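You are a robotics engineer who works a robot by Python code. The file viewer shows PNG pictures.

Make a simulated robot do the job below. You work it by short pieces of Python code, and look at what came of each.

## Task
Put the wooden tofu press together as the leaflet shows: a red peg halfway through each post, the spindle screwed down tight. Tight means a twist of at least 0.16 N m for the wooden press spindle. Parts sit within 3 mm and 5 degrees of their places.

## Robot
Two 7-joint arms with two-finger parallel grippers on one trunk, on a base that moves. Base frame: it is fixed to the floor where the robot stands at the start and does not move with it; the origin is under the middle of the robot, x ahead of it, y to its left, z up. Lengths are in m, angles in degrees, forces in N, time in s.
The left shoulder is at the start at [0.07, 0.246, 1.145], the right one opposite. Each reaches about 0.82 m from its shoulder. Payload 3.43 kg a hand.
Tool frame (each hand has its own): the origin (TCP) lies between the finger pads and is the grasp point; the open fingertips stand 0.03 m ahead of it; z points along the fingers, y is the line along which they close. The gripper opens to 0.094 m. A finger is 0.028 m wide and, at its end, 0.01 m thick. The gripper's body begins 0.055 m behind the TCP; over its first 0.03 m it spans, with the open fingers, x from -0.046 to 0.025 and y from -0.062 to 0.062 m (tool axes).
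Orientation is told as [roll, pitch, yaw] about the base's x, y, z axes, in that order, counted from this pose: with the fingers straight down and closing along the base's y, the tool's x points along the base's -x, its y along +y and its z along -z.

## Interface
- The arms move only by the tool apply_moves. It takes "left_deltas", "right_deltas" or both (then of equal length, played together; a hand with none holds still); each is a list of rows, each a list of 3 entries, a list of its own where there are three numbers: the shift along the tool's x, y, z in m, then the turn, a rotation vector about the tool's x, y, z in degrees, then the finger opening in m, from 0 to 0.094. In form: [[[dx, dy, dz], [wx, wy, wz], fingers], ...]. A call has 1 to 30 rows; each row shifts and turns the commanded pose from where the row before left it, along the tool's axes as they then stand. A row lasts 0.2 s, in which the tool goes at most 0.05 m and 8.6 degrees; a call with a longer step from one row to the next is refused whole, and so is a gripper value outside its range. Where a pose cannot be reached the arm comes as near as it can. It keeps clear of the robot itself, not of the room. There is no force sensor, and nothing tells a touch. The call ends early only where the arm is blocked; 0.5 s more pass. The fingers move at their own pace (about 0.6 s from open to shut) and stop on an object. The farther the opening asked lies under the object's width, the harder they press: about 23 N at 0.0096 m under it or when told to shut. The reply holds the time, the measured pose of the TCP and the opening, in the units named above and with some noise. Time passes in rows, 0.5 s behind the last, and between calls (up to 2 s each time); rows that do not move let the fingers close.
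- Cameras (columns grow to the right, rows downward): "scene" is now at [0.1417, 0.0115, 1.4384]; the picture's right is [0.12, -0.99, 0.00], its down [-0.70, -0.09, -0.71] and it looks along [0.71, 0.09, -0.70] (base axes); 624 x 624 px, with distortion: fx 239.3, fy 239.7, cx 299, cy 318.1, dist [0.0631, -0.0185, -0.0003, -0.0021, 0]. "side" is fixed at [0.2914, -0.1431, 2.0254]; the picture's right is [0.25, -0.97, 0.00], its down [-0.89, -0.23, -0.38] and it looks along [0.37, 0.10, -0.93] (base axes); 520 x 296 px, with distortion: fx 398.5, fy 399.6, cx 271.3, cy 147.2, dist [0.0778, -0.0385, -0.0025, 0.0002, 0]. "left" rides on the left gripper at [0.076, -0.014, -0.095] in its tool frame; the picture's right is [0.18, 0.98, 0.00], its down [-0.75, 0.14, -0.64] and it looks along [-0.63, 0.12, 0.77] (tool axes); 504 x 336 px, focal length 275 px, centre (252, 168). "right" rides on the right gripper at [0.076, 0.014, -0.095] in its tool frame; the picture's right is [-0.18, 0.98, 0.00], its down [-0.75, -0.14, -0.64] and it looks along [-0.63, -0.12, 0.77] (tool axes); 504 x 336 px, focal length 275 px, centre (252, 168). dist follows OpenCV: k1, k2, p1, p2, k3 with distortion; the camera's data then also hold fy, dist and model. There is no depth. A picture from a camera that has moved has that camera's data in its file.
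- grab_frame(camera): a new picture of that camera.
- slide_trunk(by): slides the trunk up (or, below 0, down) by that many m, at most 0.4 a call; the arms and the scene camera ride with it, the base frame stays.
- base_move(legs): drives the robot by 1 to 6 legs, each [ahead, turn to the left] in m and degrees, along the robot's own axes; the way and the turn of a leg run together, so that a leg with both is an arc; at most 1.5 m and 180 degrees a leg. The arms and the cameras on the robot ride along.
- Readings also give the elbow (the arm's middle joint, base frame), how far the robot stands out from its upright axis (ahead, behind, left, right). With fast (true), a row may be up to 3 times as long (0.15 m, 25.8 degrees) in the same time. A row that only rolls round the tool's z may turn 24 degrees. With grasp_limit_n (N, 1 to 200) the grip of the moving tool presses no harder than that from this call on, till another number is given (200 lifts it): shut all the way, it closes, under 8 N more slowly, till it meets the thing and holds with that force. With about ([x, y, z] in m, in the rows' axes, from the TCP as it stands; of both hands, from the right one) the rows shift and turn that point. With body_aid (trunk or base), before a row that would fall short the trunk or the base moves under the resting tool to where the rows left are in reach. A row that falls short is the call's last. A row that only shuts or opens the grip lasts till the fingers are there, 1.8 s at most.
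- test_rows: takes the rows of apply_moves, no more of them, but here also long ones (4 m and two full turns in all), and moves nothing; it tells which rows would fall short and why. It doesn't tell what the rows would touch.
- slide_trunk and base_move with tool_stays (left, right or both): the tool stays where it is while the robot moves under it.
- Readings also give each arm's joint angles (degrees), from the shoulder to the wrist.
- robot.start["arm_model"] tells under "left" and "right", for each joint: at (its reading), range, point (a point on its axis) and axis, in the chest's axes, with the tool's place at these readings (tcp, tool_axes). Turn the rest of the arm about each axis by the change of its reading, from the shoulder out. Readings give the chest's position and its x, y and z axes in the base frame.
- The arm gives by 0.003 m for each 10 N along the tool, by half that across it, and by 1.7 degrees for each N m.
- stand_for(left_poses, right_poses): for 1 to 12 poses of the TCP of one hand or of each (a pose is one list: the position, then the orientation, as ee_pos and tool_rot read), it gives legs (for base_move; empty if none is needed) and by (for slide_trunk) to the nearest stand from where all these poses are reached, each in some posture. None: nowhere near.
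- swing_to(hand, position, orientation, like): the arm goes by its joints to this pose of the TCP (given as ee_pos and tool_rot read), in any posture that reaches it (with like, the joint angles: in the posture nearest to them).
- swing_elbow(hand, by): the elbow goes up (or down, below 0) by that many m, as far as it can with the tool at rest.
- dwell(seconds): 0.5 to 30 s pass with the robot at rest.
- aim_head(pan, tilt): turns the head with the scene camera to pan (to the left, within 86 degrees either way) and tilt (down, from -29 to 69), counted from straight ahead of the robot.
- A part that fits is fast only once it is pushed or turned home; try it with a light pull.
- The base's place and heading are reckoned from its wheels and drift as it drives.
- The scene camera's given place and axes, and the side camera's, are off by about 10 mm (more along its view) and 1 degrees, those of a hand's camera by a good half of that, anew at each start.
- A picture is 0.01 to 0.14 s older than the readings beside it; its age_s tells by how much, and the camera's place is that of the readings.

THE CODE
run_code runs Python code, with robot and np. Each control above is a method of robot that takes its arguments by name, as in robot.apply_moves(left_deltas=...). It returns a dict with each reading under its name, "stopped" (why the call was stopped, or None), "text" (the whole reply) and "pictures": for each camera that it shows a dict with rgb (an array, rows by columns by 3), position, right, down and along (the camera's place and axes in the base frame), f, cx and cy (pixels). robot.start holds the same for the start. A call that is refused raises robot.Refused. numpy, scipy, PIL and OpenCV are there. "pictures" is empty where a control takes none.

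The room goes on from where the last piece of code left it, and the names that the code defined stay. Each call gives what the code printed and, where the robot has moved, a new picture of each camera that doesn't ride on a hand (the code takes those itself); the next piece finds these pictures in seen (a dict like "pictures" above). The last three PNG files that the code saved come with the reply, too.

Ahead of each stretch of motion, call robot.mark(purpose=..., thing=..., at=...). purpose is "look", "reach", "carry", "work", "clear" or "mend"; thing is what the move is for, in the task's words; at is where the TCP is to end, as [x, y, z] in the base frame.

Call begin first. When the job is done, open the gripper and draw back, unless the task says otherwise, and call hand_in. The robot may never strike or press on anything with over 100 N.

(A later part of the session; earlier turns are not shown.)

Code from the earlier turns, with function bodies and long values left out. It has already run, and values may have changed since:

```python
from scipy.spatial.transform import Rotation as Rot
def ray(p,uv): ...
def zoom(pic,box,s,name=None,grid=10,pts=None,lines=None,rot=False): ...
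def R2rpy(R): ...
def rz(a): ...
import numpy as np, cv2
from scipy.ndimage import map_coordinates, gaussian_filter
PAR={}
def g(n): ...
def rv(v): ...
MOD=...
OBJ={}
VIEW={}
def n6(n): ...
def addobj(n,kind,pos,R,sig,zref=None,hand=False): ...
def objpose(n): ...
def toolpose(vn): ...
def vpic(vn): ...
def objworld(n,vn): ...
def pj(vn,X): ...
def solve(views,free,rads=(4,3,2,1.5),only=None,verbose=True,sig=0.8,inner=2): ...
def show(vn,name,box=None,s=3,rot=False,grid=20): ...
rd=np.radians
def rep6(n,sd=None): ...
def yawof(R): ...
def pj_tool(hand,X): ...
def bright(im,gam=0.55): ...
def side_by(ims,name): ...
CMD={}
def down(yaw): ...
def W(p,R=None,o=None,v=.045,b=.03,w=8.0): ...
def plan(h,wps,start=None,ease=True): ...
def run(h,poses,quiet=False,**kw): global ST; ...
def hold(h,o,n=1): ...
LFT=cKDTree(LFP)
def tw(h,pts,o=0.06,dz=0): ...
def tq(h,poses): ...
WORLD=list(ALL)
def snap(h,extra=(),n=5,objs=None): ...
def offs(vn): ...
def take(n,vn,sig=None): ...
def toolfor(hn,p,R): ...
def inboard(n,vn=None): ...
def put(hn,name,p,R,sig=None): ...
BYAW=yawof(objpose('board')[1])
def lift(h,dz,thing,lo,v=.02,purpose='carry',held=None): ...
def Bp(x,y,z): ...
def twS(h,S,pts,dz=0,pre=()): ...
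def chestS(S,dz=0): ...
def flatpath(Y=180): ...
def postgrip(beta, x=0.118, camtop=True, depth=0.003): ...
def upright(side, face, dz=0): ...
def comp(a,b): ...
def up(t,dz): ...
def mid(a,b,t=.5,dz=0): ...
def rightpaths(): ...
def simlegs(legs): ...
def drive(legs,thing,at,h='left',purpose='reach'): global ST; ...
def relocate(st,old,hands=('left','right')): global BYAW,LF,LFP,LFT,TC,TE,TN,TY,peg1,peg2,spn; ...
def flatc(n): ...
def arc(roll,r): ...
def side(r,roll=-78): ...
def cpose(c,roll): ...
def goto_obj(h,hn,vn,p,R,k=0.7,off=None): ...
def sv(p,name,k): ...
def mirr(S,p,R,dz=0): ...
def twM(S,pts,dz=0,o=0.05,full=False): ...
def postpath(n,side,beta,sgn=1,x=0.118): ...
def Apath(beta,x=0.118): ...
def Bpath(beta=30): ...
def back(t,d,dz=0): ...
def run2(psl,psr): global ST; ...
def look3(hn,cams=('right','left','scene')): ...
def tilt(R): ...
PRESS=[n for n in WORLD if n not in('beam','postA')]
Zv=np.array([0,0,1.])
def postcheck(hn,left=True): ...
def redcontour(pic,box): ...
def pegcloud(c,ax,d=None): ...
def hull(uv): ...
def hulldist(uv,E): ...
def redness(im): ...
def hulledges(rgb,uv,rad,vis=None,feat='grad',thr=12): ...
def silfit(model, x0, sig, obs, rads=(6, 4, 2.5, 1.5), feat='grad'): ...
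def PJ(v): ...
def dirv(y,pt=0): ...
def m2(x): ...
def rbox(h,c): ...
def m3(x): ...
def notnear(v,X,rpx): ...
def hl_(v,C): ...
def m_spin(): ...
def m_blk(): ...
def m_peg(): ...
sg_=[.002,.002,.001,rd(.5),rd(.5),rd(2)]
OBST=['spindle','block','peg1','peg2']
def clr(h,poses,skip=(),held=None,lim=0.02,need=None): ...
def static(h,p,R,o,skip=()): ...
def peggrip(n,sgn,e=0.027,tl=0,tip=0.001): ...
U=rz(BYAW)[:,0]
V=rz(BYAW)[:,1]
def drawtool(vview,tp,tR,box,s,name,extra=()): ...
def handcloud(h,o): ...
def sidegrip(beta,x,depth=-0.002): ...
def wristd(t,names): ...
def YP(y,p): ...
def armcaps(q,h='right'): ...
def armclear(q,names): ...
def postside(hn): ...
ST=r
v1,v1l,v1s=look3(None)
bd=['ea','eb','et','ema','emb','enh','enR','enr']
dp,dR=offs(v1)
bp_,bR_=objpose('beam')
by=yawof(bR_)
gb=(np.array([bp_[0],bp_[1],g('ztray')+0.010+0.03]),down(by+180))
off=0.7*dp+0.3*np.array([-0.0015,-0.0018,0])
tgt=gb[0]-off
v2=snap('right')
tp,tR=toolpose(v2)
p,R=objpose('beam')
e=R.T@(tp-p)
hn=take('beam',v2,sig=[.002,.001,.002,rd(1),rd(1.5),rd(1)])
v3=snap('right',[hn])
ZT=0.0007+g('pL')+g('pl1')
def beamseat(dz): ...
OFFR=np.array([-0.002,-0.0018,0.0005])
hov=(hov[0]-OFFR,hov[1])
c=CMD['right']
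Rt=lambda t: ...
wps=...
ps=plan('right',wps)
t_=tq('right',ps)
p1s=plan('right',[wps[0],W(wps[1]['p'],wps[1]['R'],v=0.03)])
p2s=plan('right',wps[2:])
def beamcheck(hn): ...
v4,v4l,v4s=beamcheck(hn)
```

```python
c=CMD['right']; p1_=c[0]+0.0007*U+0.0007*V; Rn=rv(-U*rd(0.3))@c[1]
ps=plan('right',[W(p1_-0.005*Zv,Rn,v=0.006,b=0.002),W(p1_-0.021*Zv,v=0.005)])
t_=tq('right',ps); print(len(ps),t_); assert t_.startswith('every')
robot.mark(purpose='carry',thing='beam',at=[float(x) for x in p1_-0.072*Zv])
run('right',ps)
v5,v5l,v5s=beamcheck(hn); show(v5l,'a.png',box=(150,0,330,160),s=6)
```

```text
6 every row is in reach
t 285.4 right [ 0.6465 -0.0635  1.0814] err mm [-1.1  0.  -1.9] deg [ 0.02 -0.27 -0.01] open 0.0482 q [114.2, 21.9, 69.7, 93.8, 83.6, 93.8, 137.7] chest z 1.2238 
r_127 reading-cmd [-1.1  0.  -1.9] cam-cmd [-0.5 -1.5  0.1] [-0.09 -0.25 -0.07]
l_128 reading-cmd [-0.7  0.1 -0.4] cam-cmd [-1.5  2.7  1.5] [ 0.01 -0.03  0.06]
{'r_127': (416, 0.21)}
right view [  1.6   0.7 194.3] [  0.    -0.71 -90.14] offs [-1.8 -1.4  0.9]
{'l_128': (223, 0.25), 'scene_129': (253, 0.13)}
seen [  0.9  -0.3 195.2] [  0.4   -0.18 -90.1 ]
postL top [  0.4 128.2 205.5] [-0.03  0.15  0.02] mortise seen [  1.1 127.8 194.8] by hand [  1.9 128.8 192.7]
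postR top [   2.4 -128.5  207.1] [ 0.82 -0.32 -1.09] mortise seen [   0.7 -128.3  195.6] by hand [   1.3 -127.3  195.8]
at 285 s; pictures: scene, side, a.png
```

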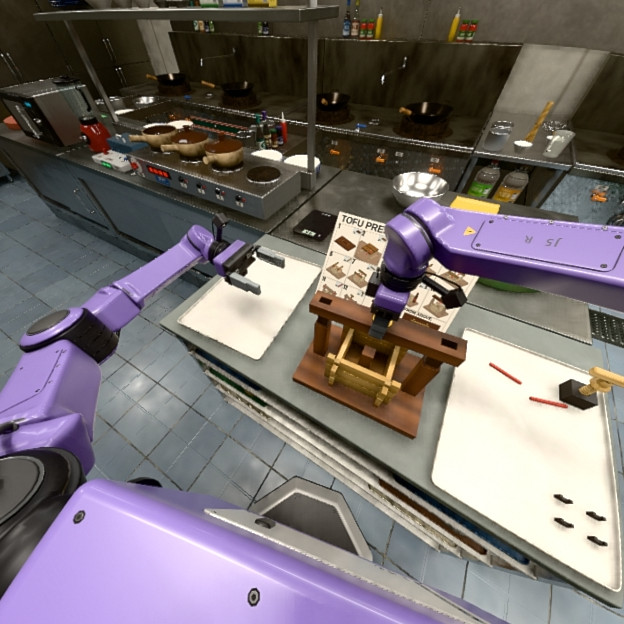

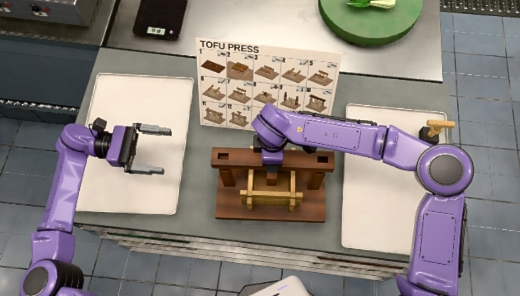

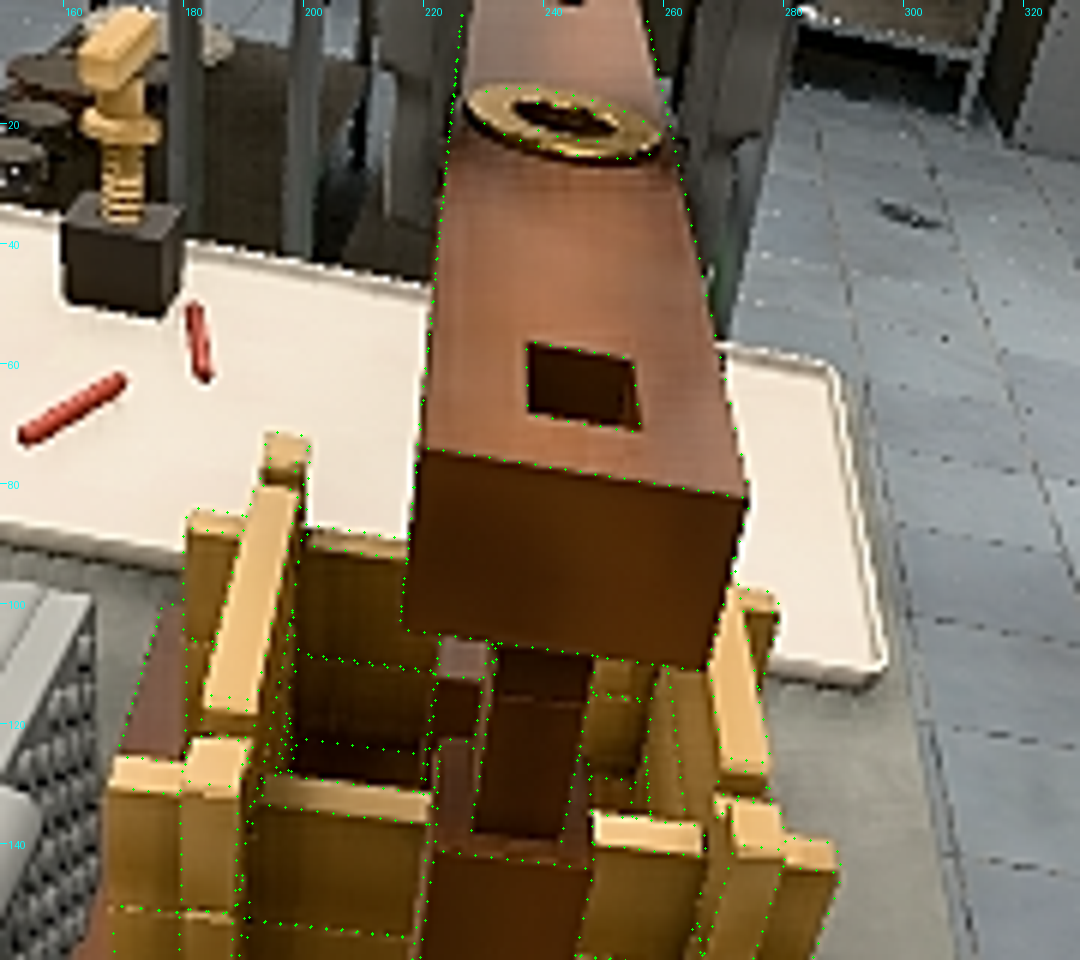

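```python
c=CMD['right']; p1_=c[0]-0.0005*U
ps=plan('right',[W(p1_-0.042*Zv,v=0.010,b=0.003),W(p1_-0.056*Zv,v=0.005)])
t_=tq('right',ps); print(len(ps),t_); assert t_.startswith('every')
robot.mark(purpose='work',thing='beam',at=[float(x) for x in p1_-0.056*Zv])
run('right',ps)
v6,v6l,v6s=beamcheck(hn); show(v6l,'a.png',box=(150,0,330,180),s=6); show(v6s,'b.png',box=(290,260,490,420),s=5)
```

```text
9 every row is in reach
t 287.6 right [ 0.6459 -0.0647  1.0348] err mm [-1.2 -1.   7.5] deg [ 0.02 -0.27 -0.01] open 0.0482 q [109.2, 21.5, 68.0, 94.3, 81.1, 88.6, 141.1] chest z 1.2229 
r_130 reading-cmd [-1.2 -1.   7.5] cam-cmd [-2.  -2.5  7. ] [ 0.07 -0.15 -0.1 ]
l_131 reading-cmd [-0.4  0.6  0.7] cam-cmd [-2.7  0.8  2.3] [-0.01 -0.11 -0.01]
{'r_130': (447, 0.23)}
right view [  0.2   0.4 146.5] [ -0.34  -0.87 -90.45] offs [-2.5 -1.7  8.9]
{'l_131': (241, 0.27), 'scene_132': (212, 0.15)}
seen [ -0.6  -0.2 147.5] [  0.07  -0.45 -90.37]
postL top [ -0.1 127.7 206.1] [-0.13 -0.08 -0.1 ] mortise seen [  0.3 127.8 146.5] by hand [  1.3 128.5 144.5]
postR top [  -0.7 -128.   206.1] [-0.19 -0.13 -1.53] mortise seen [  -1.4 -128.3  148.5] by hand [  -0.8 -127.6  148.4]
at 288 s; pictures: scene, side, a.png, b.png
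```

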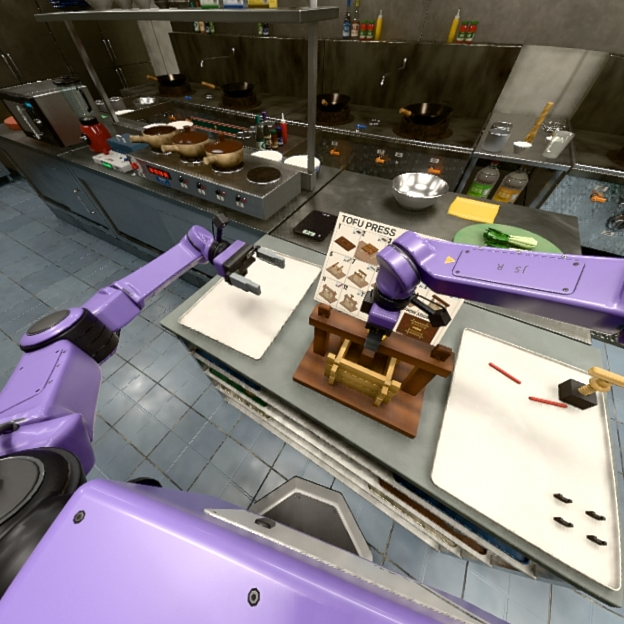

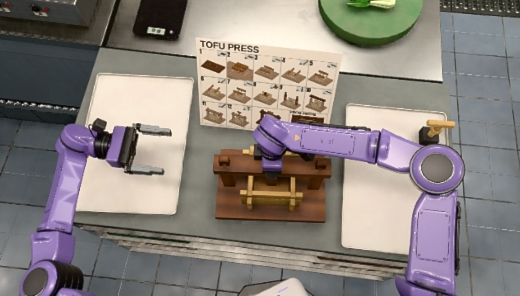

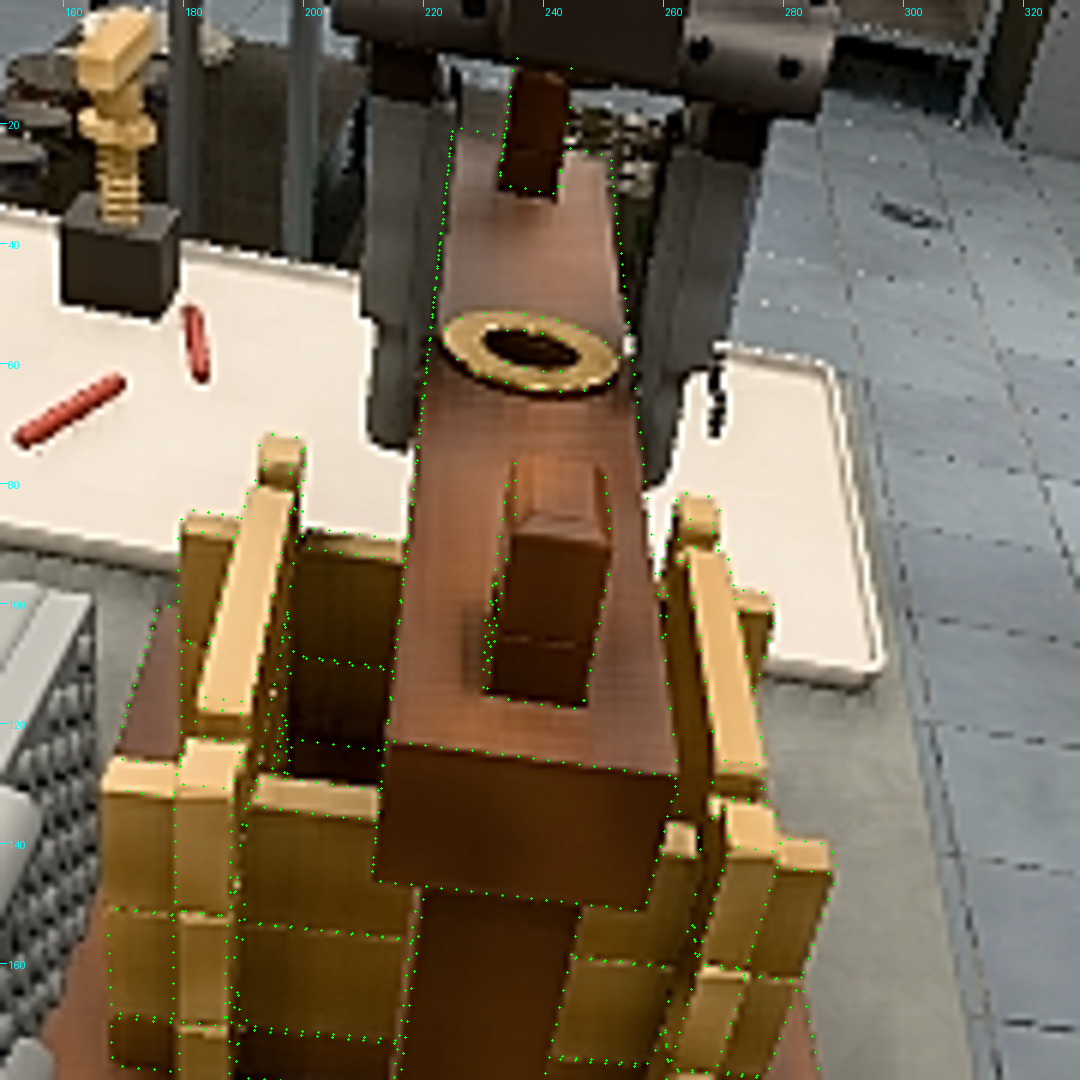

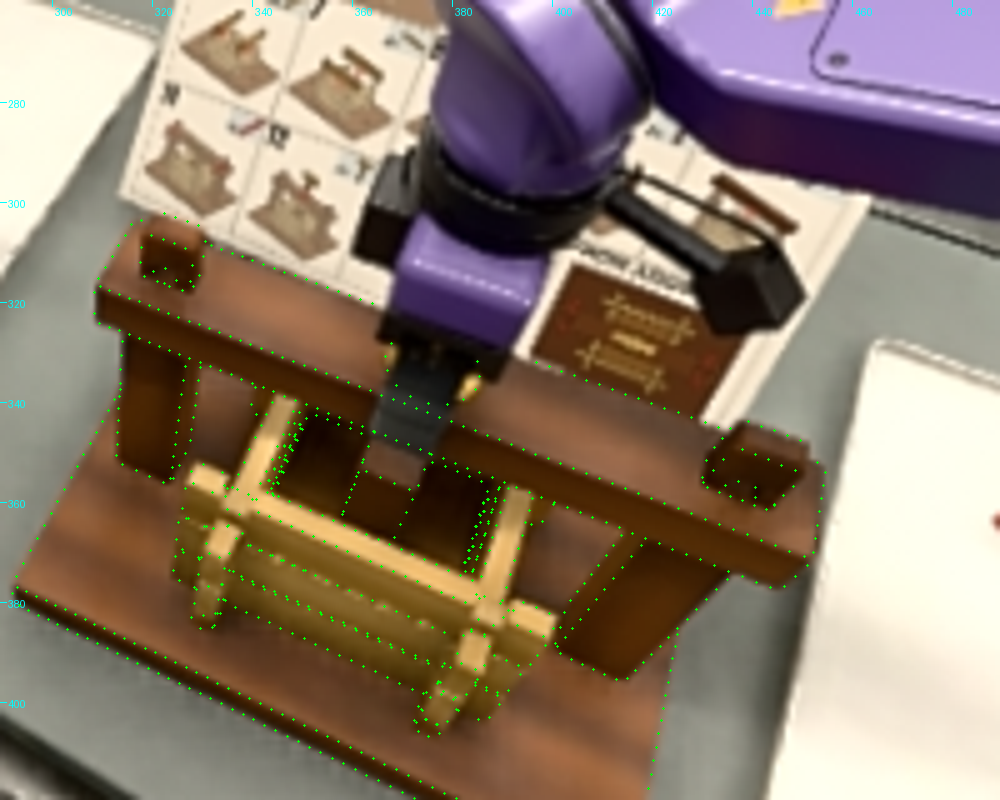

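```python
def onv(vn,uv,v):
    pic=vpic(vn); d=np.ravel(ray(pic,uv)); c0_=pic['position']; bp,bR=objpose('board'); d=bR.T@d; o=bR.T@(c0_-bp); t=(v-o[1])/d[1]; return (o+t*d)*1000
ims=[]
for vn in (v1l,v6l):
    b=dict(VIEW[vn]['pic']); b['rgb']=bright(b['rgb'],0.5); ims.append(zoom(b,(215,85,265,155),12,grid=5))
side_by(ims,'a.png')
for vn in (v1l,v6l):
    im=VIEW[vn]['pic']['rgb'].astype(float)[...,0]
    ys=np.arange(98,152,1.0); prof=[np.mean([map_coordinates(im,[[y+(x-240)*0.11],[x-(y-110)*0.13]],order=1)[0] for x in range(236,245)]) for y in ys]
    print(vn,[(int(y),int(p),round(onv(vn,(240-(y-110)*0.13,y),0.1409)[2],1)) for y,p in zip(ys,prof)])
print(objpose(hn)[0]*1000)
```

```text
l_120 [(98, 64, np.float64(195.8)), (99, 64, np.float64(194.7)), (100, 64, np.float64(193.7)), (101, 64, np.float64(192.6)), (102, 64, np.float64(191.5)), (103, 64, np.float64(190.4)), (104, 65, np.float64(189.3)), (105, 60, np.float64(188.2)), (106, 69, np.float64(187.0)), (107, 65, np.float64(185.9)), (108, 60, np.float64(184.8)), (109, 60, np.float64(183.7)), (110, 60, np.float64(182.5)), (111, 60, np.float64(181.4)), (112, 59, np.float64(180.2)), (113, 60, np.float64(179.0)), (114, 60, np.float64(177.9)), (115, 59, np.float64(176.7)), (116, 64, np.float64(175.5)), (117, 76, np.float64(174.3)), (118, 62, np.float64(173.1)), (119, 63, np.float64(171.9)), (120, 62, np.float64(170.7)), (121, 63, np.float64(169.5)), (122, 62, np.float64(168.3)), (123, 62, np.float64(167.0)), (124, 62, np.float64(165.8)), (125, 61, np.float64(164.5)), (126, 61, np.float64(163.3)), (127, 61, np.float64(162.0)), (128, 60, np.float64(160.8)), (129, 60, np.float64(159.5)), (130, 60, np.float64(158.2)), (131, 60, np.float64(156.9)), (132, 60, np.float64(155.6)), (133, 61, np.float64(154.3)), (134, 61, np.float64(153.0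)), (135, 59, np.float64(151.6)), (136, 56, np.float64(150.3)), (137, 53, np.float64(149.0)), (138, 48, np.float64(147.6)), (139, 54, np.float64(146.2)), (140, 126, np.float64(144.9)), (141, 135, np.float64(143.5)), (142, 130, np.float64(142.1)), (143, 116, np.float64(140.7)), (144, 75, np.float64(139.3)), (145, 76, np.float64(137.9)), (146, 76, np.float64(136.5)), (147, 76, np.float64(135.1)), (148, 75, np.float64(133.6)), (149, 75, np.float64(132.2)), (150, 75, np.float64(130.7)), (151, 75, np.float64(129.3))]
l_131 [(98, 61, np.float64(196.2)), (99, 60, np.float64(195.1)), (100, 60, np.float64(194.1)), (101, 58, np.float64(193.0)), (102, 58, np.float64(191.9)), (103, 56, np.float64(190.8)), (104, 55, np.float64(189.7)), (105, 53, np.float64(188.6)), (106, 53, np.float64(187.4)), (107, 59, np.float64(186.3)), (108, 47, np.float64(185.2)), (109, 47, np.float64(184.0)), (110, 46, np.float64(182.9)), (111, 46, np.float64(181.7)), (112, 45, np.float64(180.6)), (113, 43, np.float64(179.4)), (114, 42, np.float64(178.3)), (115, 40, np.float64(177.1)), (116, 41, np.float64(175.9)), (117, 109, np.float64(174.7)), (118, 136, np.float64(173.5)), (119, 132, np.float64(172.3)), (120, 136, np.float64(171.1)), (121, 136, np.float64(169.9)), (122, 145, np.float64(168.6)), (123, 149, np.float64(167.4)), (124, 148, np.float64(166.2)), (125, 150, np.float64(164.9)), (126, 103, np.float64(163.7)), (127, 62, np.float64(162.4)), (128, 69, np.float64(161.1)), (129, 72, np.float64(159.9)), (130, 72, np.float64(158.6)), (131, 71, np.float64(157.3)), (132, 71, np.float64(156.0)), (133, 71, np.float64(154.7)), (134, 69, np.float64(153.3)), (135, 68, np.float64(152.0)), (136, 67, np.float64(150.7)), (137, 66, np.float64(149.3)), (138, 65, np.float64(148.0)), (139, 63, np.float64(146.6)), (140, 62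, np.float64(145.3)), (141, 62, np.float64(143.9)), (142, 62, np.float64(142.5)), (143, 62, np.float64(141.1)), (144, 63, np.float64(139.7)), (145, 63, np.float64(138.3)), (146, 63, np.float64(136.9)), (147, 64, np.float64(135.4)), (148, 66, np.float64(134.0)), (149, 60, np.float64(132.5)), (150, 47, np.float64(131.1)), (151, 49, np.float64(129.6))]
[ 0.4592 -0.1133 40.8541]
at 288 s; pictures: a.png
```

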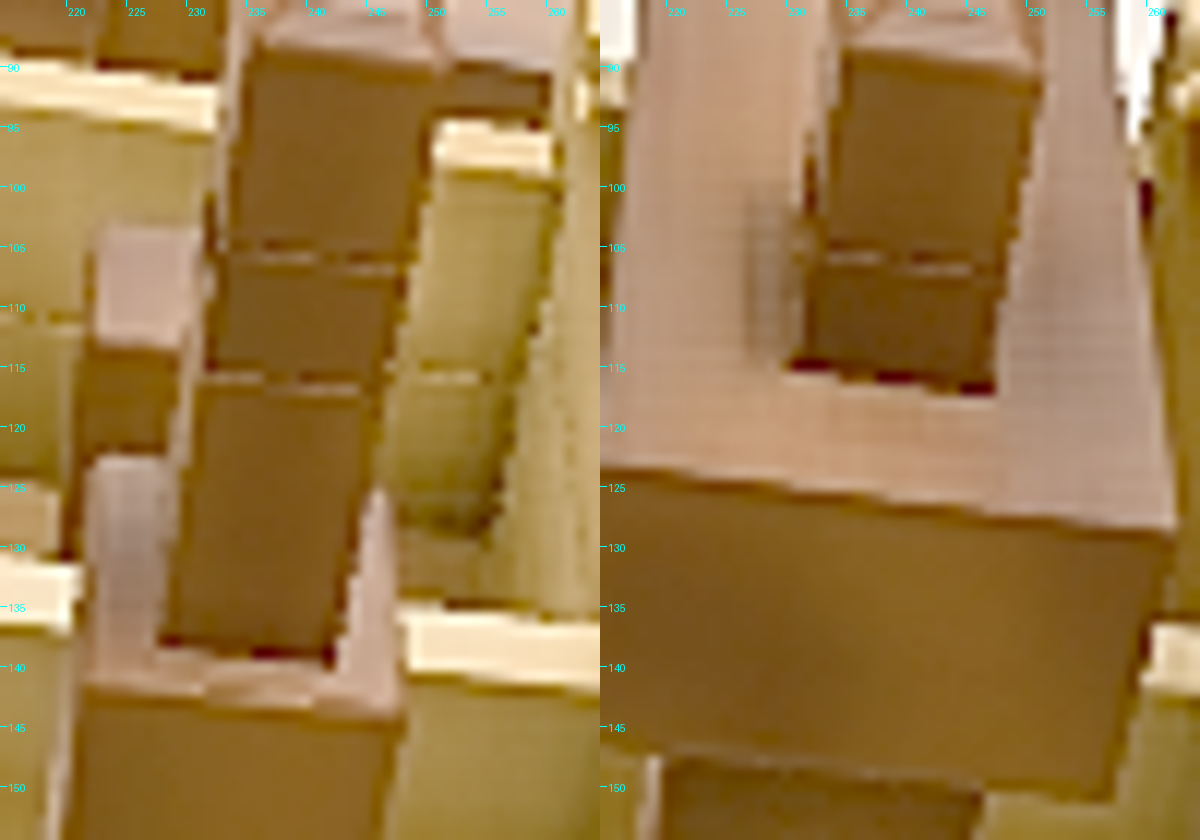

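```python
PAR['pL']=0.1446; PAR['phx']=0.0353; PAR['pl1']=0.0603; PAR['phr']=0.006; PAR['et']=0.0295
put(hn,'beamP',Bp(-0.0002,-0.0002,0.1457),rz(BYAW-90.3),sig=[.002,.002,.002,rd(.7),rd(.7),rd(.7)]); PRESS.append('beamP')
c=CMD['right']; k1=peggrip('peg1',-1,tip=0.0012); print(k1[0],R2rpy(k1[1]))
OFFR=np.array([-0.0015,-0.0018,0.0]); pre=(k1[0]-OFFR+[0,0,0.055],k1[1])
un=c[0]+0.008*Zv
ps0=[(un,c[1],0.030),(un,c[1],0.030),(un,c[1],0.066)]
wps=[W(un+0.06*Zv,c[1],o=0.066,v=0.03,b=0.03),W([0.76,-0.24,1.11],YP(95,0),o=0.032,v=0.045,b=0.06),W(pre[0]+[-0.02,0.0,0.10],YP(84,0),v=0.045,b=0.05),W(*pre,v=0.035)]
ps1=plan('right',wps,start=(un,c[1])); ps1=[(p,R,0.066 if i<5 else 0.032) for i,(p,R,o) in enumerate(ps1)]
ps=ps0+ps1; t_=tq('right',ps); print(len(ps),t_); assert t_.startswith('every'); d=clr('right',ps[2:],lim=0.05)
print(tw('right',[(w['p'],w['R']) for w in wps]+[k1]))
print(min(LFT.query((p-0.19*R[:,2])[None])[0][0] for p,R,o in ps+[(k1[0],k1[1],0)]))
```

```text
[ 0.9033 -0.3441  0.855 ] [ 0.      0.     81.5851]
18 every row is in reach
clearance {'hand/L5f': (44.7, 0), 'hand/L5n': (45.7, 0), 'hand/beamP': (6.2, 0), 'hand/postR': (20.2, 5), 'hand/peg1': (47.5, 15)}
every row is in reach
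0.17405186642601095
at 288 s; pictures: scene, side
```

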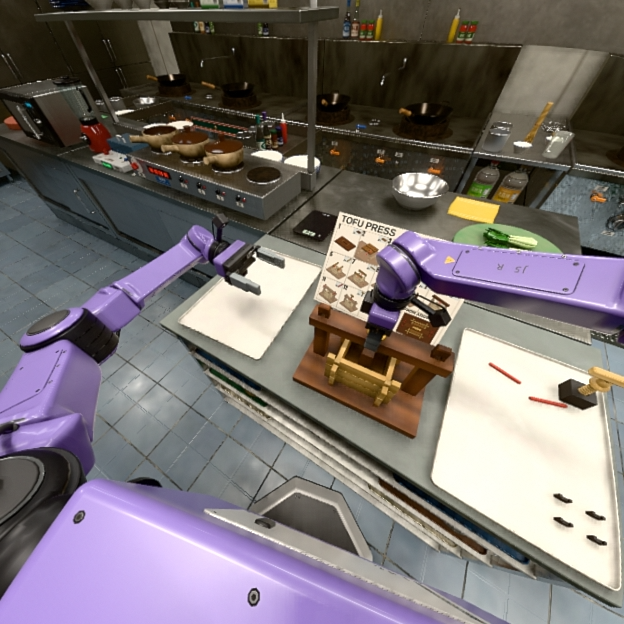

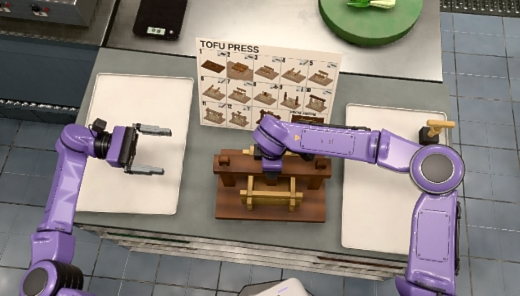

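```python
wps[0]=W(un+0.075*Zv,c[1],o=0.066,v=0.03,b=0.03); wps[1]=W([0.76,-0.24,1.12],YP(95,0),o=0.032,v=0.045,b=0.06)
ps1=plan('right',wps,start=(un,c[1])); ps1=[(p,R,0.066 if i<5 else 0.032) for i,(p,R,o) in enumerate(ps1)]
d=clr('right',ps0[2:]+ps1,lim=0.04); assert d.get('hand/postR',(99,))[0]>25
robot.mark(purpose='clear',thing='beam',at=[float(x) for x in wps[0]['p']]); run('right',ps0)
robot.mark(purpose='reach',thing='red peg',at=[float(x) for x in pre[0]]); assert tq('right',ps1).startswith('every'); run('right',ps1)
v1,v1l,v1s=look3(None)
solve([v1l,v1s],sum([n6(x) for x in (v1l,v1s,'postL','postR','beamP')],[]),rads=(4,3,2,1.5))
for n in ('postL','postR'): print(n,inboard(n)[0],tilt(objpose(n)[1]))
print(inboard('beamP'))
c_,R_=objpose('peg1'); H=hull(pj(v1,pegcloud(c_,R_[:,0])))[0]
zoom(VIEW[v1]['pic'],(0,0,504,290),2,'a.png',grid=20,lines=list(zip(H,np.roll(H,-1,0)))); show(v1l,'b.png',box=(150,0,330,180),s=6)
```

```text
clearance {'hand/beamP': (6.2, 0), 'hand/postR': (33.3, 5)}
t 288.6 right [ 0.6459 -0.0638  1.0354] err mm [-1.2 -0.1  0.1] deg [ 0.02 -0.27 -0.01] open 0.0658 q [109.3, 21.7, 68.0, 94.7, 81.0, 88.6, 141.3] chest z 1.2229 
t 292.1 right [ 0.9029 -0.3439  0.9101] err mm [-1.9 -1.6  0.1] deg [-0.13 -0.18  0.02] open 0.0319 q [93.4, 42.5, 58.3, 56.9, 86.7, 79.2, 109.3] chest z 1.223 
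r_133 reading-cmd [-1.9 -1.6  0.1] cam-cmd [-1.2 -2.7  1.2] [ 0.02 -0.21  0.16]
l_134 reading-cmd [0.2 1.  0.8] cam-cmd [-0.9  1.9  0.4] [ 0.03 -0.15  0.04]
{'l_134': (641, 0.19), 'scene_135': (474, 0.11)}
postL [  0.5 128.2   1.5] [-0.08 -0.19 -0.18]
postR [  -0.2 -127.6    1.9] [-0.01 -0.03 -1.22]
(array([  0.5,  -0.2, 146.6]), array([  0.19,  -0.24, -90.03]))
at 292 s; pictures: scene, side, a.png, b.png
```

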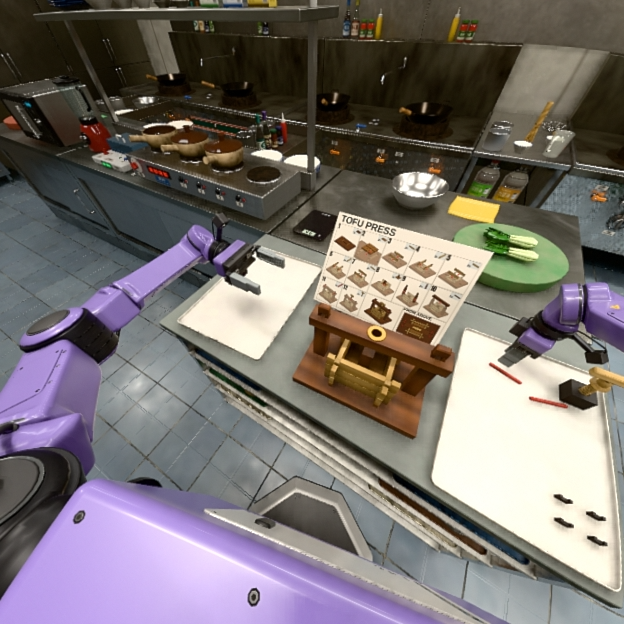

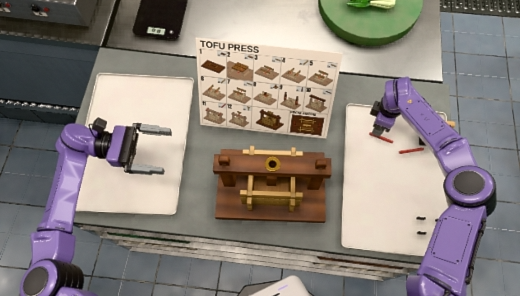

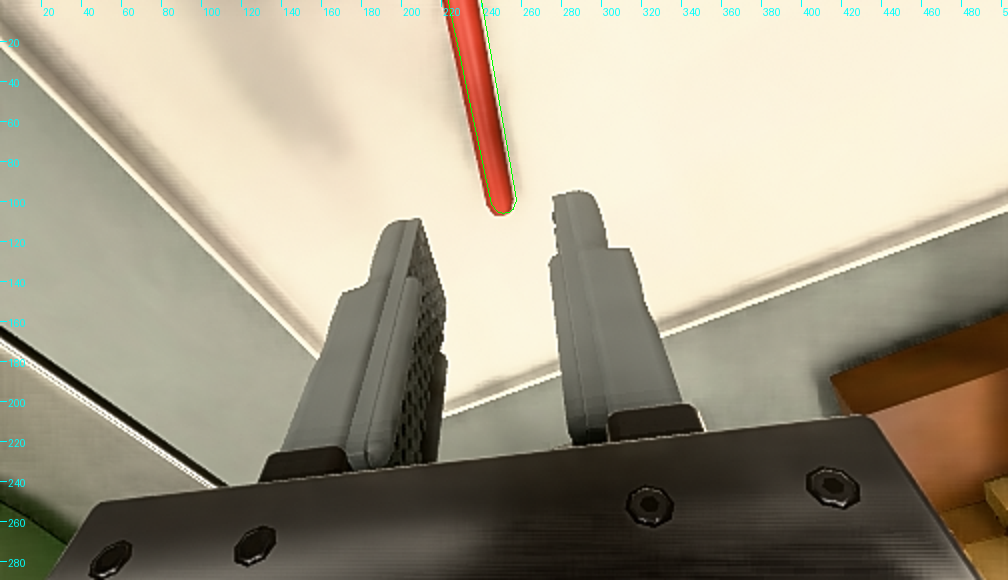

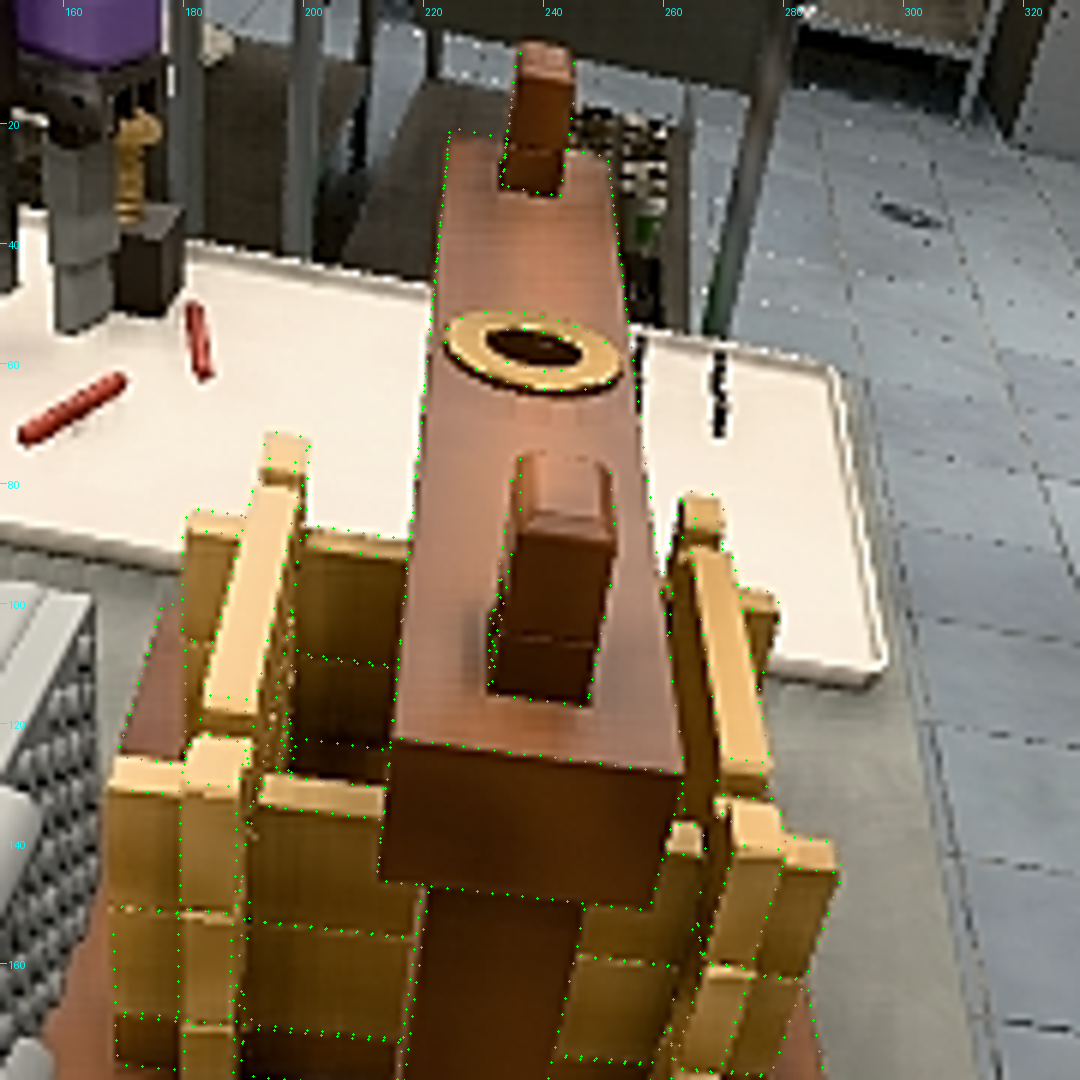

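```python
PEG=dict(L=0.040,r=0.0049,cl=0.0042,r1=0.0032)
def fitpeg(n,v):
    c_,R_=objpose(n); 
    x,Es=silfit(lambda x:{'p':pegcloud(np.array([x[0],x[1],g('ztray')+PEG['r']]),dirv(x[2]))},[c_[0],c_[1],rd(yawof(R_))],[.004,.004,.05],[('p',v,PJ(v),None)],rads=(5,3,2,1.5))
    print('moved',((x[:2]-c_[:2])*1000).round(1),round(np.degrees(x[2])-yawof(R_),2)); addobj(n,'peg',np.array([x[0],x[1],g('ztray')+PEG['r']]),rz(np.degrees(x[2])),sg_)
fitpeg('peg1',v1); dp,dR=offs(v1); print(dp*1000)
k1=peggrip('peg1',-1,e=0.028,tip=0.001); tgt=k1[0]-np.array([dp[0],dp[1],0.0004]); Rg=rv(-0.5*Rot.from_matrix(dR).as_rotvec())@k1[1]
ps=plan('right',[W(tgt+[0,0,0.018],Rg,o=0.024,v=0.022,b=0.01),W(tgt,v=0.009)])
t_=tq('right',ps); print(len(ps),t_); assert t_.startswith('every'); clr('right',[(p+dp,R,o) for p,R,o in ps],lim=0.03)
robot.mark(purpose='reach',thing='red peg',at=[float(x) for x in tgt])
run('right',ps)
v2=snap('right'); c_,R_=objpose('peg1'); H=hull(pj(v2,pegcloud(c_,R_[:,0])))[0]
zoom(VIEW[v2]['pic'],(130,0,370,200),4,'a.png',grid=20,lines=list(zip(H,np.roll(H,-1,0))))
tp,tR=toolpose(v2); print('peg in tool',(tR.T@(c_-tp)*1000).round(1))
```

```text
{('p', 'r_133'): (187, 0.15)}
moved [1.5 1.2] -0.05
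[-1.5503 -2.1397  0.6446]
5 every row is in reach
clearance {'hand/peg1': (7.0, 3), 'hand/tray': (1.2, 4)}
t 293.5 right [ 0.9047 -0.3407  0.8546] err mm [-1.8 -0.9  0.2] deg [ 0.01 -0.1  -0.15] open 0.0237 q [85.0, 37.8, 60.1, 48.2, 89.5, 74.5, 108.1] chest z 1.223 
r_136 reading-cmd [-1.8 -0.9  0.2] cam-cmd [-1.8 -2.2  0.7] [-0.05 -0.01 -0.05]
peg in tool [28.5 -0.4 26.2]
at 293 s; pictures: scene, side, a.png
```

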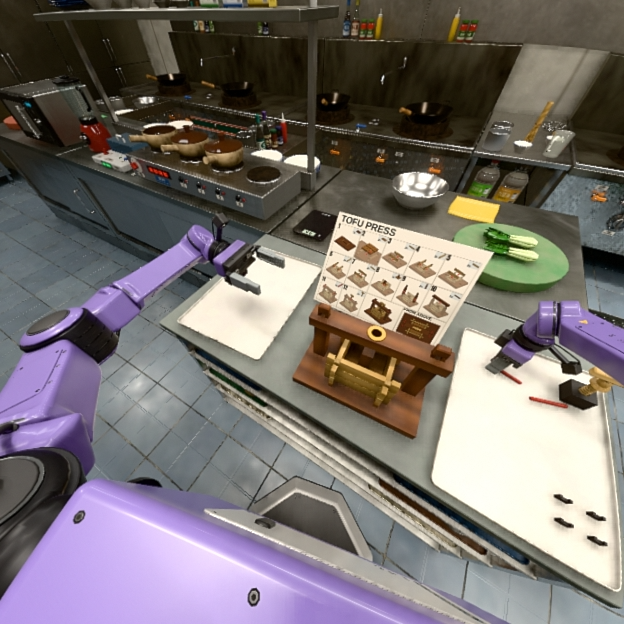

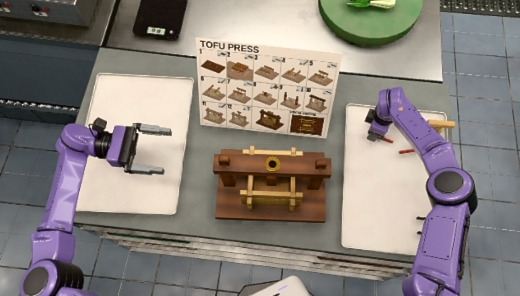

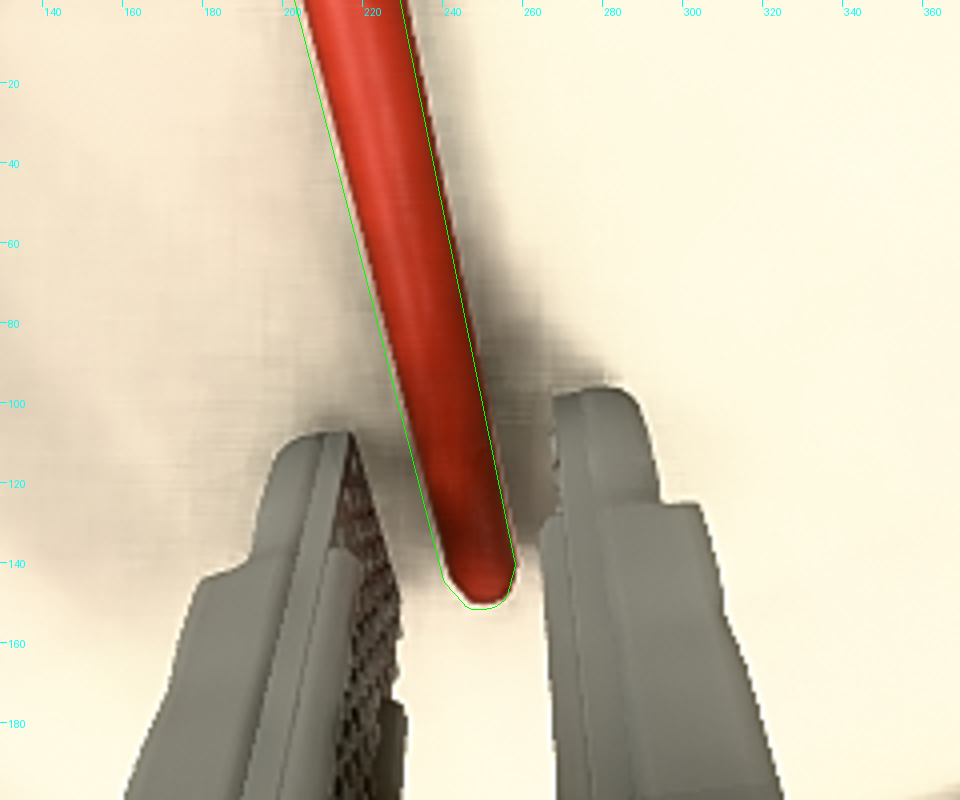

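```python
run('right',hold('right',0.0,2)); print(ST['right_opening'])
tp,tR=toolpose(v2); c_,R_=objpose('peg1'); hp0=tR.T@(c_-tp)
lift('right',0.05,'red peg',0.007,v=0.018)
v3,v3l,v3s=look3(None)
def fingermask(o):
    L=[]
    for e in (-1,1):
        for lo,hi in [((-.0145,o/2,-.055),(.0145,o/2+.012,.031)),((-.015,o/2-.003,-.055),(.015,o/2+.02,.008))]:
            X=np.array([[x,e*y,z] for x in(lo[0],hi[0]) for y in(lo[1],hi[1]) for z in(lo[2],hi[2])]); L.append(pj_tool('right',X))
    return lambda Pp,N:np.all([hulldist(uv,Pp)>3 for uv in L],0)
def peginhand(v,hp,r=None,sig=None):
    def m(x): return {'p':pegcloud(np.array([hp[0],x[0],x[1]]),np.array([1,x[2],x[3]]),dict(PEG,r=x[4]))}
    x,Es=silfit(m,[hp[1],hp[2],0,0,r or PEG['r']],sig or [.001,.001,.02,.02,.0003],[('p',v,lambda X:pj_tool('right',X),fingermask(VIEW[v]['open']))],rads=(4,2.5,1.5,1.5))
    print('y,z',(x[:2]*1000).round(2),'slopes deg',np.degrees(x[2:4]).round(2),'r',round(x[4]*1000,2)); return x
x=peginhand(v3,hp0); x2=peginhand(v2,hp0)
zoom(VIEW[v3]['pic'],(130,0,370,200),4,'a.png',grid=20)
```

```text
t 294.2 right [ 0.9048 -0.3407  0.8545] err mm [-1.7 -0.9  0.1] deg [ 0.01 -0.1  -0.15] open 0.0085 q [84.9, 37.7, 60.1, 48.0, 89.6, 74.5, 108.0] chest z 1.223 
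0.0085
t 295.6 right [ 0.9045 -0.3412  0.9045] err mm [-2.  -1.4  0.1] deg [ 0.01 -0.1  -0.15] open 0.0085 q [92.2, 41.3, 58.6, 55.0, 87.2, 79.0, 109.1] chest z 1.2229 
r_137 reading-cmd [-2.  -1.4  0.1] cam-cmd [-2.2 -1.9  0.1] [ 0.03 -0.12 -0.07]
l_138 reading-cmd [0.3 0.8 0.8] cam-cmd [-0.9  1.7  0.4] [ 0.01 -0.14  0.03]
{('p', 'r_137'): (165, 0.17)}
y,z [ 0.07 26.25] slopes deg [-0.07 -0.15] r 4.81
{('p', 'r_136'): (260, 0.23)}
y,z [ 0.22 25.81] slopes deg [ 0.24 -2.01] r 4.79
at 296 s; pictures: scene, side, a.png
```

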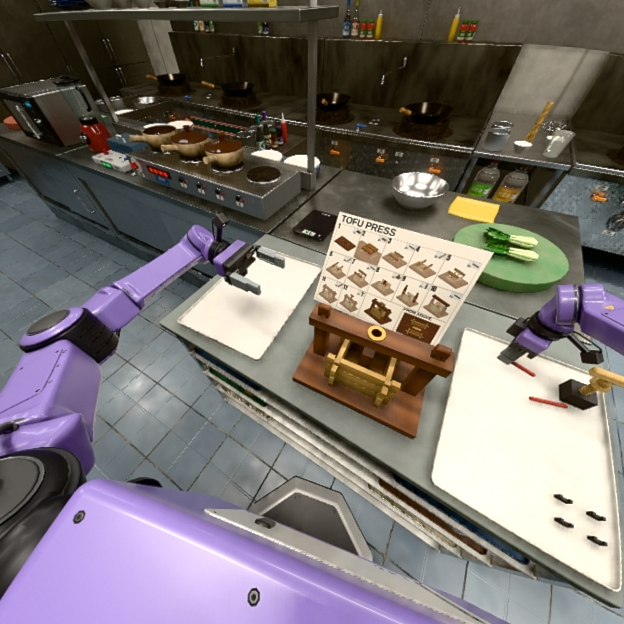

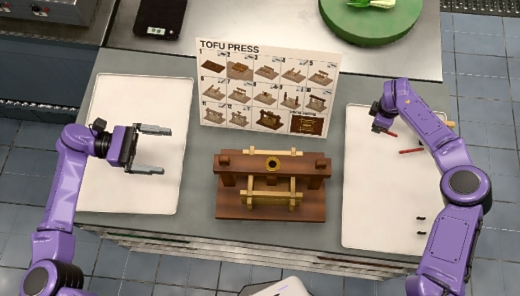

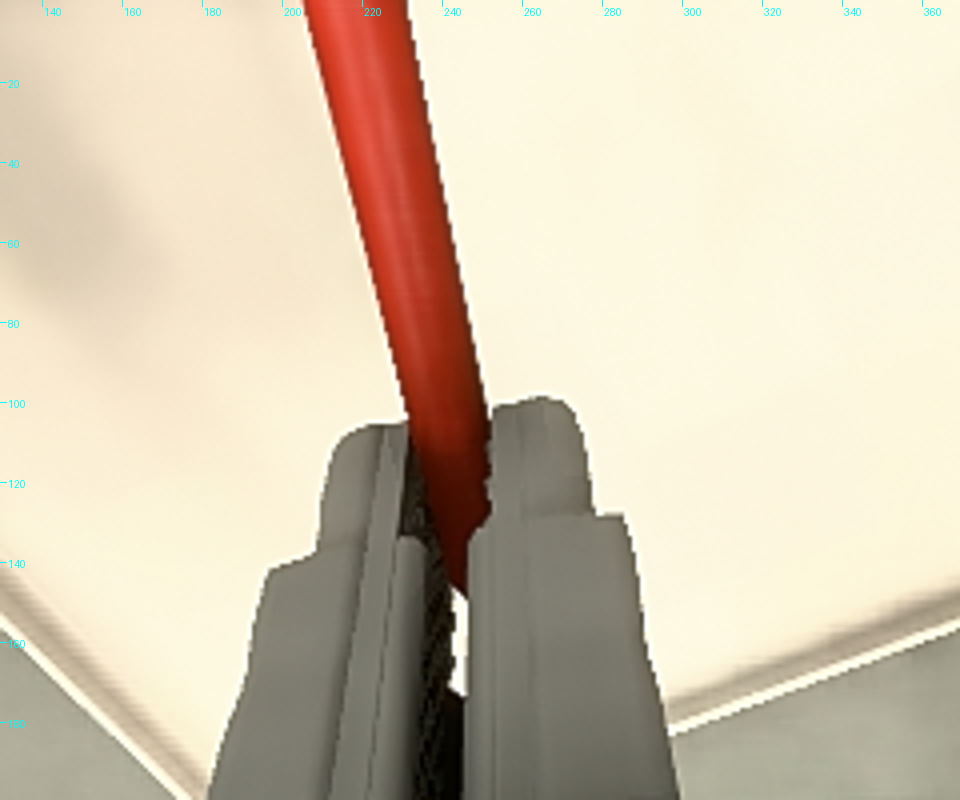

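```python
PEG['r']=0.0048
hp='peg1_h'; addobj(hp,'peg',np.array([0.0293,0.0001,0.0262]),np.diag([1.,-1,-1]),sg_,hand=True); OBST.remove('peg1')
def hole(n):
    p,R=objpose(n); return p+R[:,0]*(g('pL')+g('phx'))
def pegpose(n,u,dz=0): return hole(n)+U*u+dz*Zv,rz(BYAW)
bp,bR=objpose('board'); inb=lambda X:(bR.T@(X-bp)*1000).round(1)
print(inb(hole('postL')),inb(hole('postR')))
OFFR=np.array([-0.002,-0.0016,0.0008])
hov=toolfor(hp,*pegpose('postL',-0.068,0.0005)); hov=(hov[0]-OFFR,hov[1]); print(hov[0],R2rpy(hov[1])); c=CMD['right']
w1=[W(c[0]+[-0.015,0.0,0.10],YP(86,0),v=0.035,b=0.05),W([0.82,-0.30,1.10],YP(105,0),v=0.04)]
w2=[W([0.69,-0.13,1.13],YP(145,0),v=0.04,b=0.06),W(hov[0]+[0.01,-0.03,0.06],YP(187,0),v=0.04,b=0.04),W(hov[0]+[0,0,0.015],hov[1],v=0.025,b=0.01),W(*hov,v=0.012)]
ps=plan('right',w1+w2); t_=tq('right',ps); print(len(ps),t_); assert t_.startswith('every'); d=clr('right',ps,held=hp,lim=0.04)
print(tw('right',[(w['p'],w['R']) for w in w1+w2]+[(hov[0]+U*0.07,hov[1]),(hov[0]+U*0.06+0.07*Zv,hov[1])]))
```

```text
[  0.3 127.6 181.4] [  -0.2 -127.7  181.8]
[0.5228 0.0373 1.0561] [   0.        0.     -166.5809]
21 every row is in reach
clearance {'load/postL': (16.4, 18), 'load/beamP': (2.2, 20)}
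every row is in reach
at 296 s; pictures: scene, side
```

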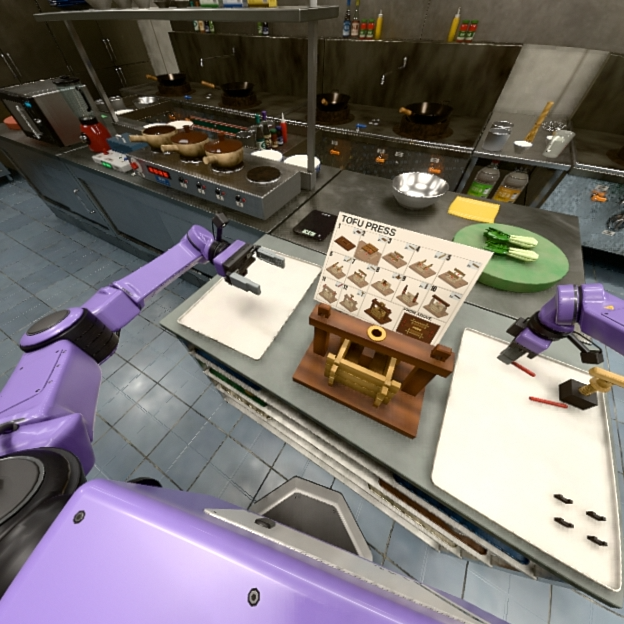

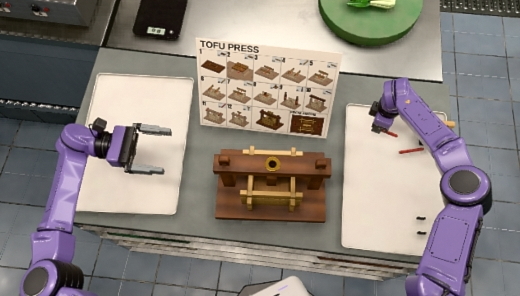

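```python
w2[1]=W(hov[0]+[0.002,-0.03,0.06],YP(187,0),v=0.04,b=0.04)
robot.mark(purpose='carry',thing='red peg',at=[float(x) for x in hov[0]])
run('right',plan('right',w1)); assert ST['right_opening']>0.0075,'peg lost'
ps=plan('right',w2); assert tq('right',ps).startswith('every'); clr('right',ps,held=hp,lim=0.03)
run('right',ps); assert ST['right_opening']>0.0075,'peg lost'
def rmask(v,vr_):
    tp,tR=toolpose(vr_); o=VIEW[vr_]['open']; L=[]
    for lo,hi in [((-.016,-o/2-.012,-.055),(.016,o/2+.012,.032)),((-.016,-o/2-.02,-.055),(.016,o/2+.02,.009)),((-.047,-.066,-.2),(.04,.066,-.054))]:
        X=np.array([[x,y,z] for x in(lo[0],hi[0]) for y in(lo[1],hi[1]) for z in(lo[2],hi[2])]); L.append(pj(v,X@tR.T+tp))
    return L
def boxhulls(v,n,idx):
    p,R=objpose(n); L=[]
    for i in idx:
        lo,hi=MOD[OBJ[n]['kind']][0]()[1][i]; hi=np.array(hi,float); lo=np.array(lo,float)
        if n.startswith('post'): lo[0]=g('pL')+0.029; hi[0]+=0.002
        L.append(pj(v,np.array([[x,y,z] for x in(lo[0],hi[0]) for y in(lo[1],hi[1]) for z in(lo[2],hi[2])])@R.T+p))
    return L
def vismask(L,m=1.5): return lambda Pp,N:np.all([hulldist(uv,Pp)>m for uv in L],0)
def pegcheck(hp,post,name='a.png'):
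    vr_,vl_,vs_=look3(None)
    solve([vl_,vs_],n6(vl_)+n6(vs_),rads=(2,1.5),verbose=False)
    solve([vr_],n6(vr_),rads=(3,2,1.5)); print('offs',(offs(vr_)[0]*1000).round(1))
    x=peginhand(vr_,objpose(hp)[0],sig=[.001,.0005,.02,.01,.0001])
    c0_,R0_=objworld(hp,vr_); print('by hand: centre',inb(c0_),'tip',inb(c0_+R0_[:,0]*0.04))
    m=lambda x:{'p':pegcloud(c0_+bR@x[:3],R0_[:,0]+V*x[3]+Zv*x[4])}
    obs=[('p',v,PJ(v),vismask(rmask(v,vr_)+boxhulls(v,post,[2]))) for v in (vl_,vs_)]
    x,Es=silfit(m,np.zeros(5),[.002,.002,.002,.01,.015],obs,rads=(3,2,1.5,1.5),feat='red')
    c1=c0_+bR@x[:3]; ax=R0_[:,0]+V*x[3]+Zv*x[4]; print('seen: centre',inb(c1),'tip',inb(c1+ax*0.04),'hole',inb(hole(post)))
    ims=[]
    for v,E,s in ((vl_,Es[0],7),(vs_,Es[1],12)):
        u0=pj(v,((c1+hole(post))/2)[None])[0].astype(int); w=int(300/s); b=dict(VIEW[v]['pic']); b['rgb']=bright(b['rgb'],0.7); H=hull(pj(v,m(x)['p']))[0]
        ims.append(zoom(b,(u0[0]-w-8,max(u0[1]-w,0),u0[0]+w+8,u0[1]+w),s,lines=list(zip(H,np.roll(H,-1,0)))))
    side_by(ims,name); return vr_,vl_,vs_,c1,ax
v4,v4l,v4s,pc,pax=pegcheck(hp,'postL'); show(v4,'b.png',s=2)
```

```text
t 297.6 right [ 0.8193 -0.3017  1.1002] err mm [-0.7 -1.7  0.2] deg [ 0.19  0.05 -0.3 ] open 0.0085 q [123.1, 51.6, 55.0, 86.9, 79.5, 100.2, 95.9] chest z 1.2229 
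clearance {'load/postL': (17.4, 14), 'load/beamP': (2.2, 15)}
t 301.4 right [0.5212 0.0358 1.0555] err mm [-1.6 -1.5 -0.6] deg [-0.15 -0.24  0.08] open 0.0085 q [111.3, -0.6, 73.1, 87.4, 86.2, 89.6, 65.5] chest z 1.223 
r_140 reading-cmd [-1.6 -1.5 -0.6] cam-cmd [ 0.3 -1.4 -0.2] [-0.08 -0.21  0.15]
l_141 reading-cmd [0.2 1.1 0.7] cam-cmd [-1.   2.1  0.2] [ 0.01 -0.14  0.04]
{'r_140': (192, 0.31)}
offs [-1.9 -0.6  0.4]
{('p', 'r_140'): (164, 0.26)}
y,z [ 0.14 26.16] slopes deg [-0.06 -0.05] r 4.87
by hand: centre [-67.2 128.6 181.7] tip [-27.2 128.7 181.8]
{('p', 'l_141'): (76, 0.49), ('p', 'scene_142'): (0, None)}
seen: centre [-70.1 127.5 179.3] tip [-30.1 127.5 179.9] hole [  0.3 127.6 181.4]
at 301 s; pictures: scene, side, a.png, b.png
```

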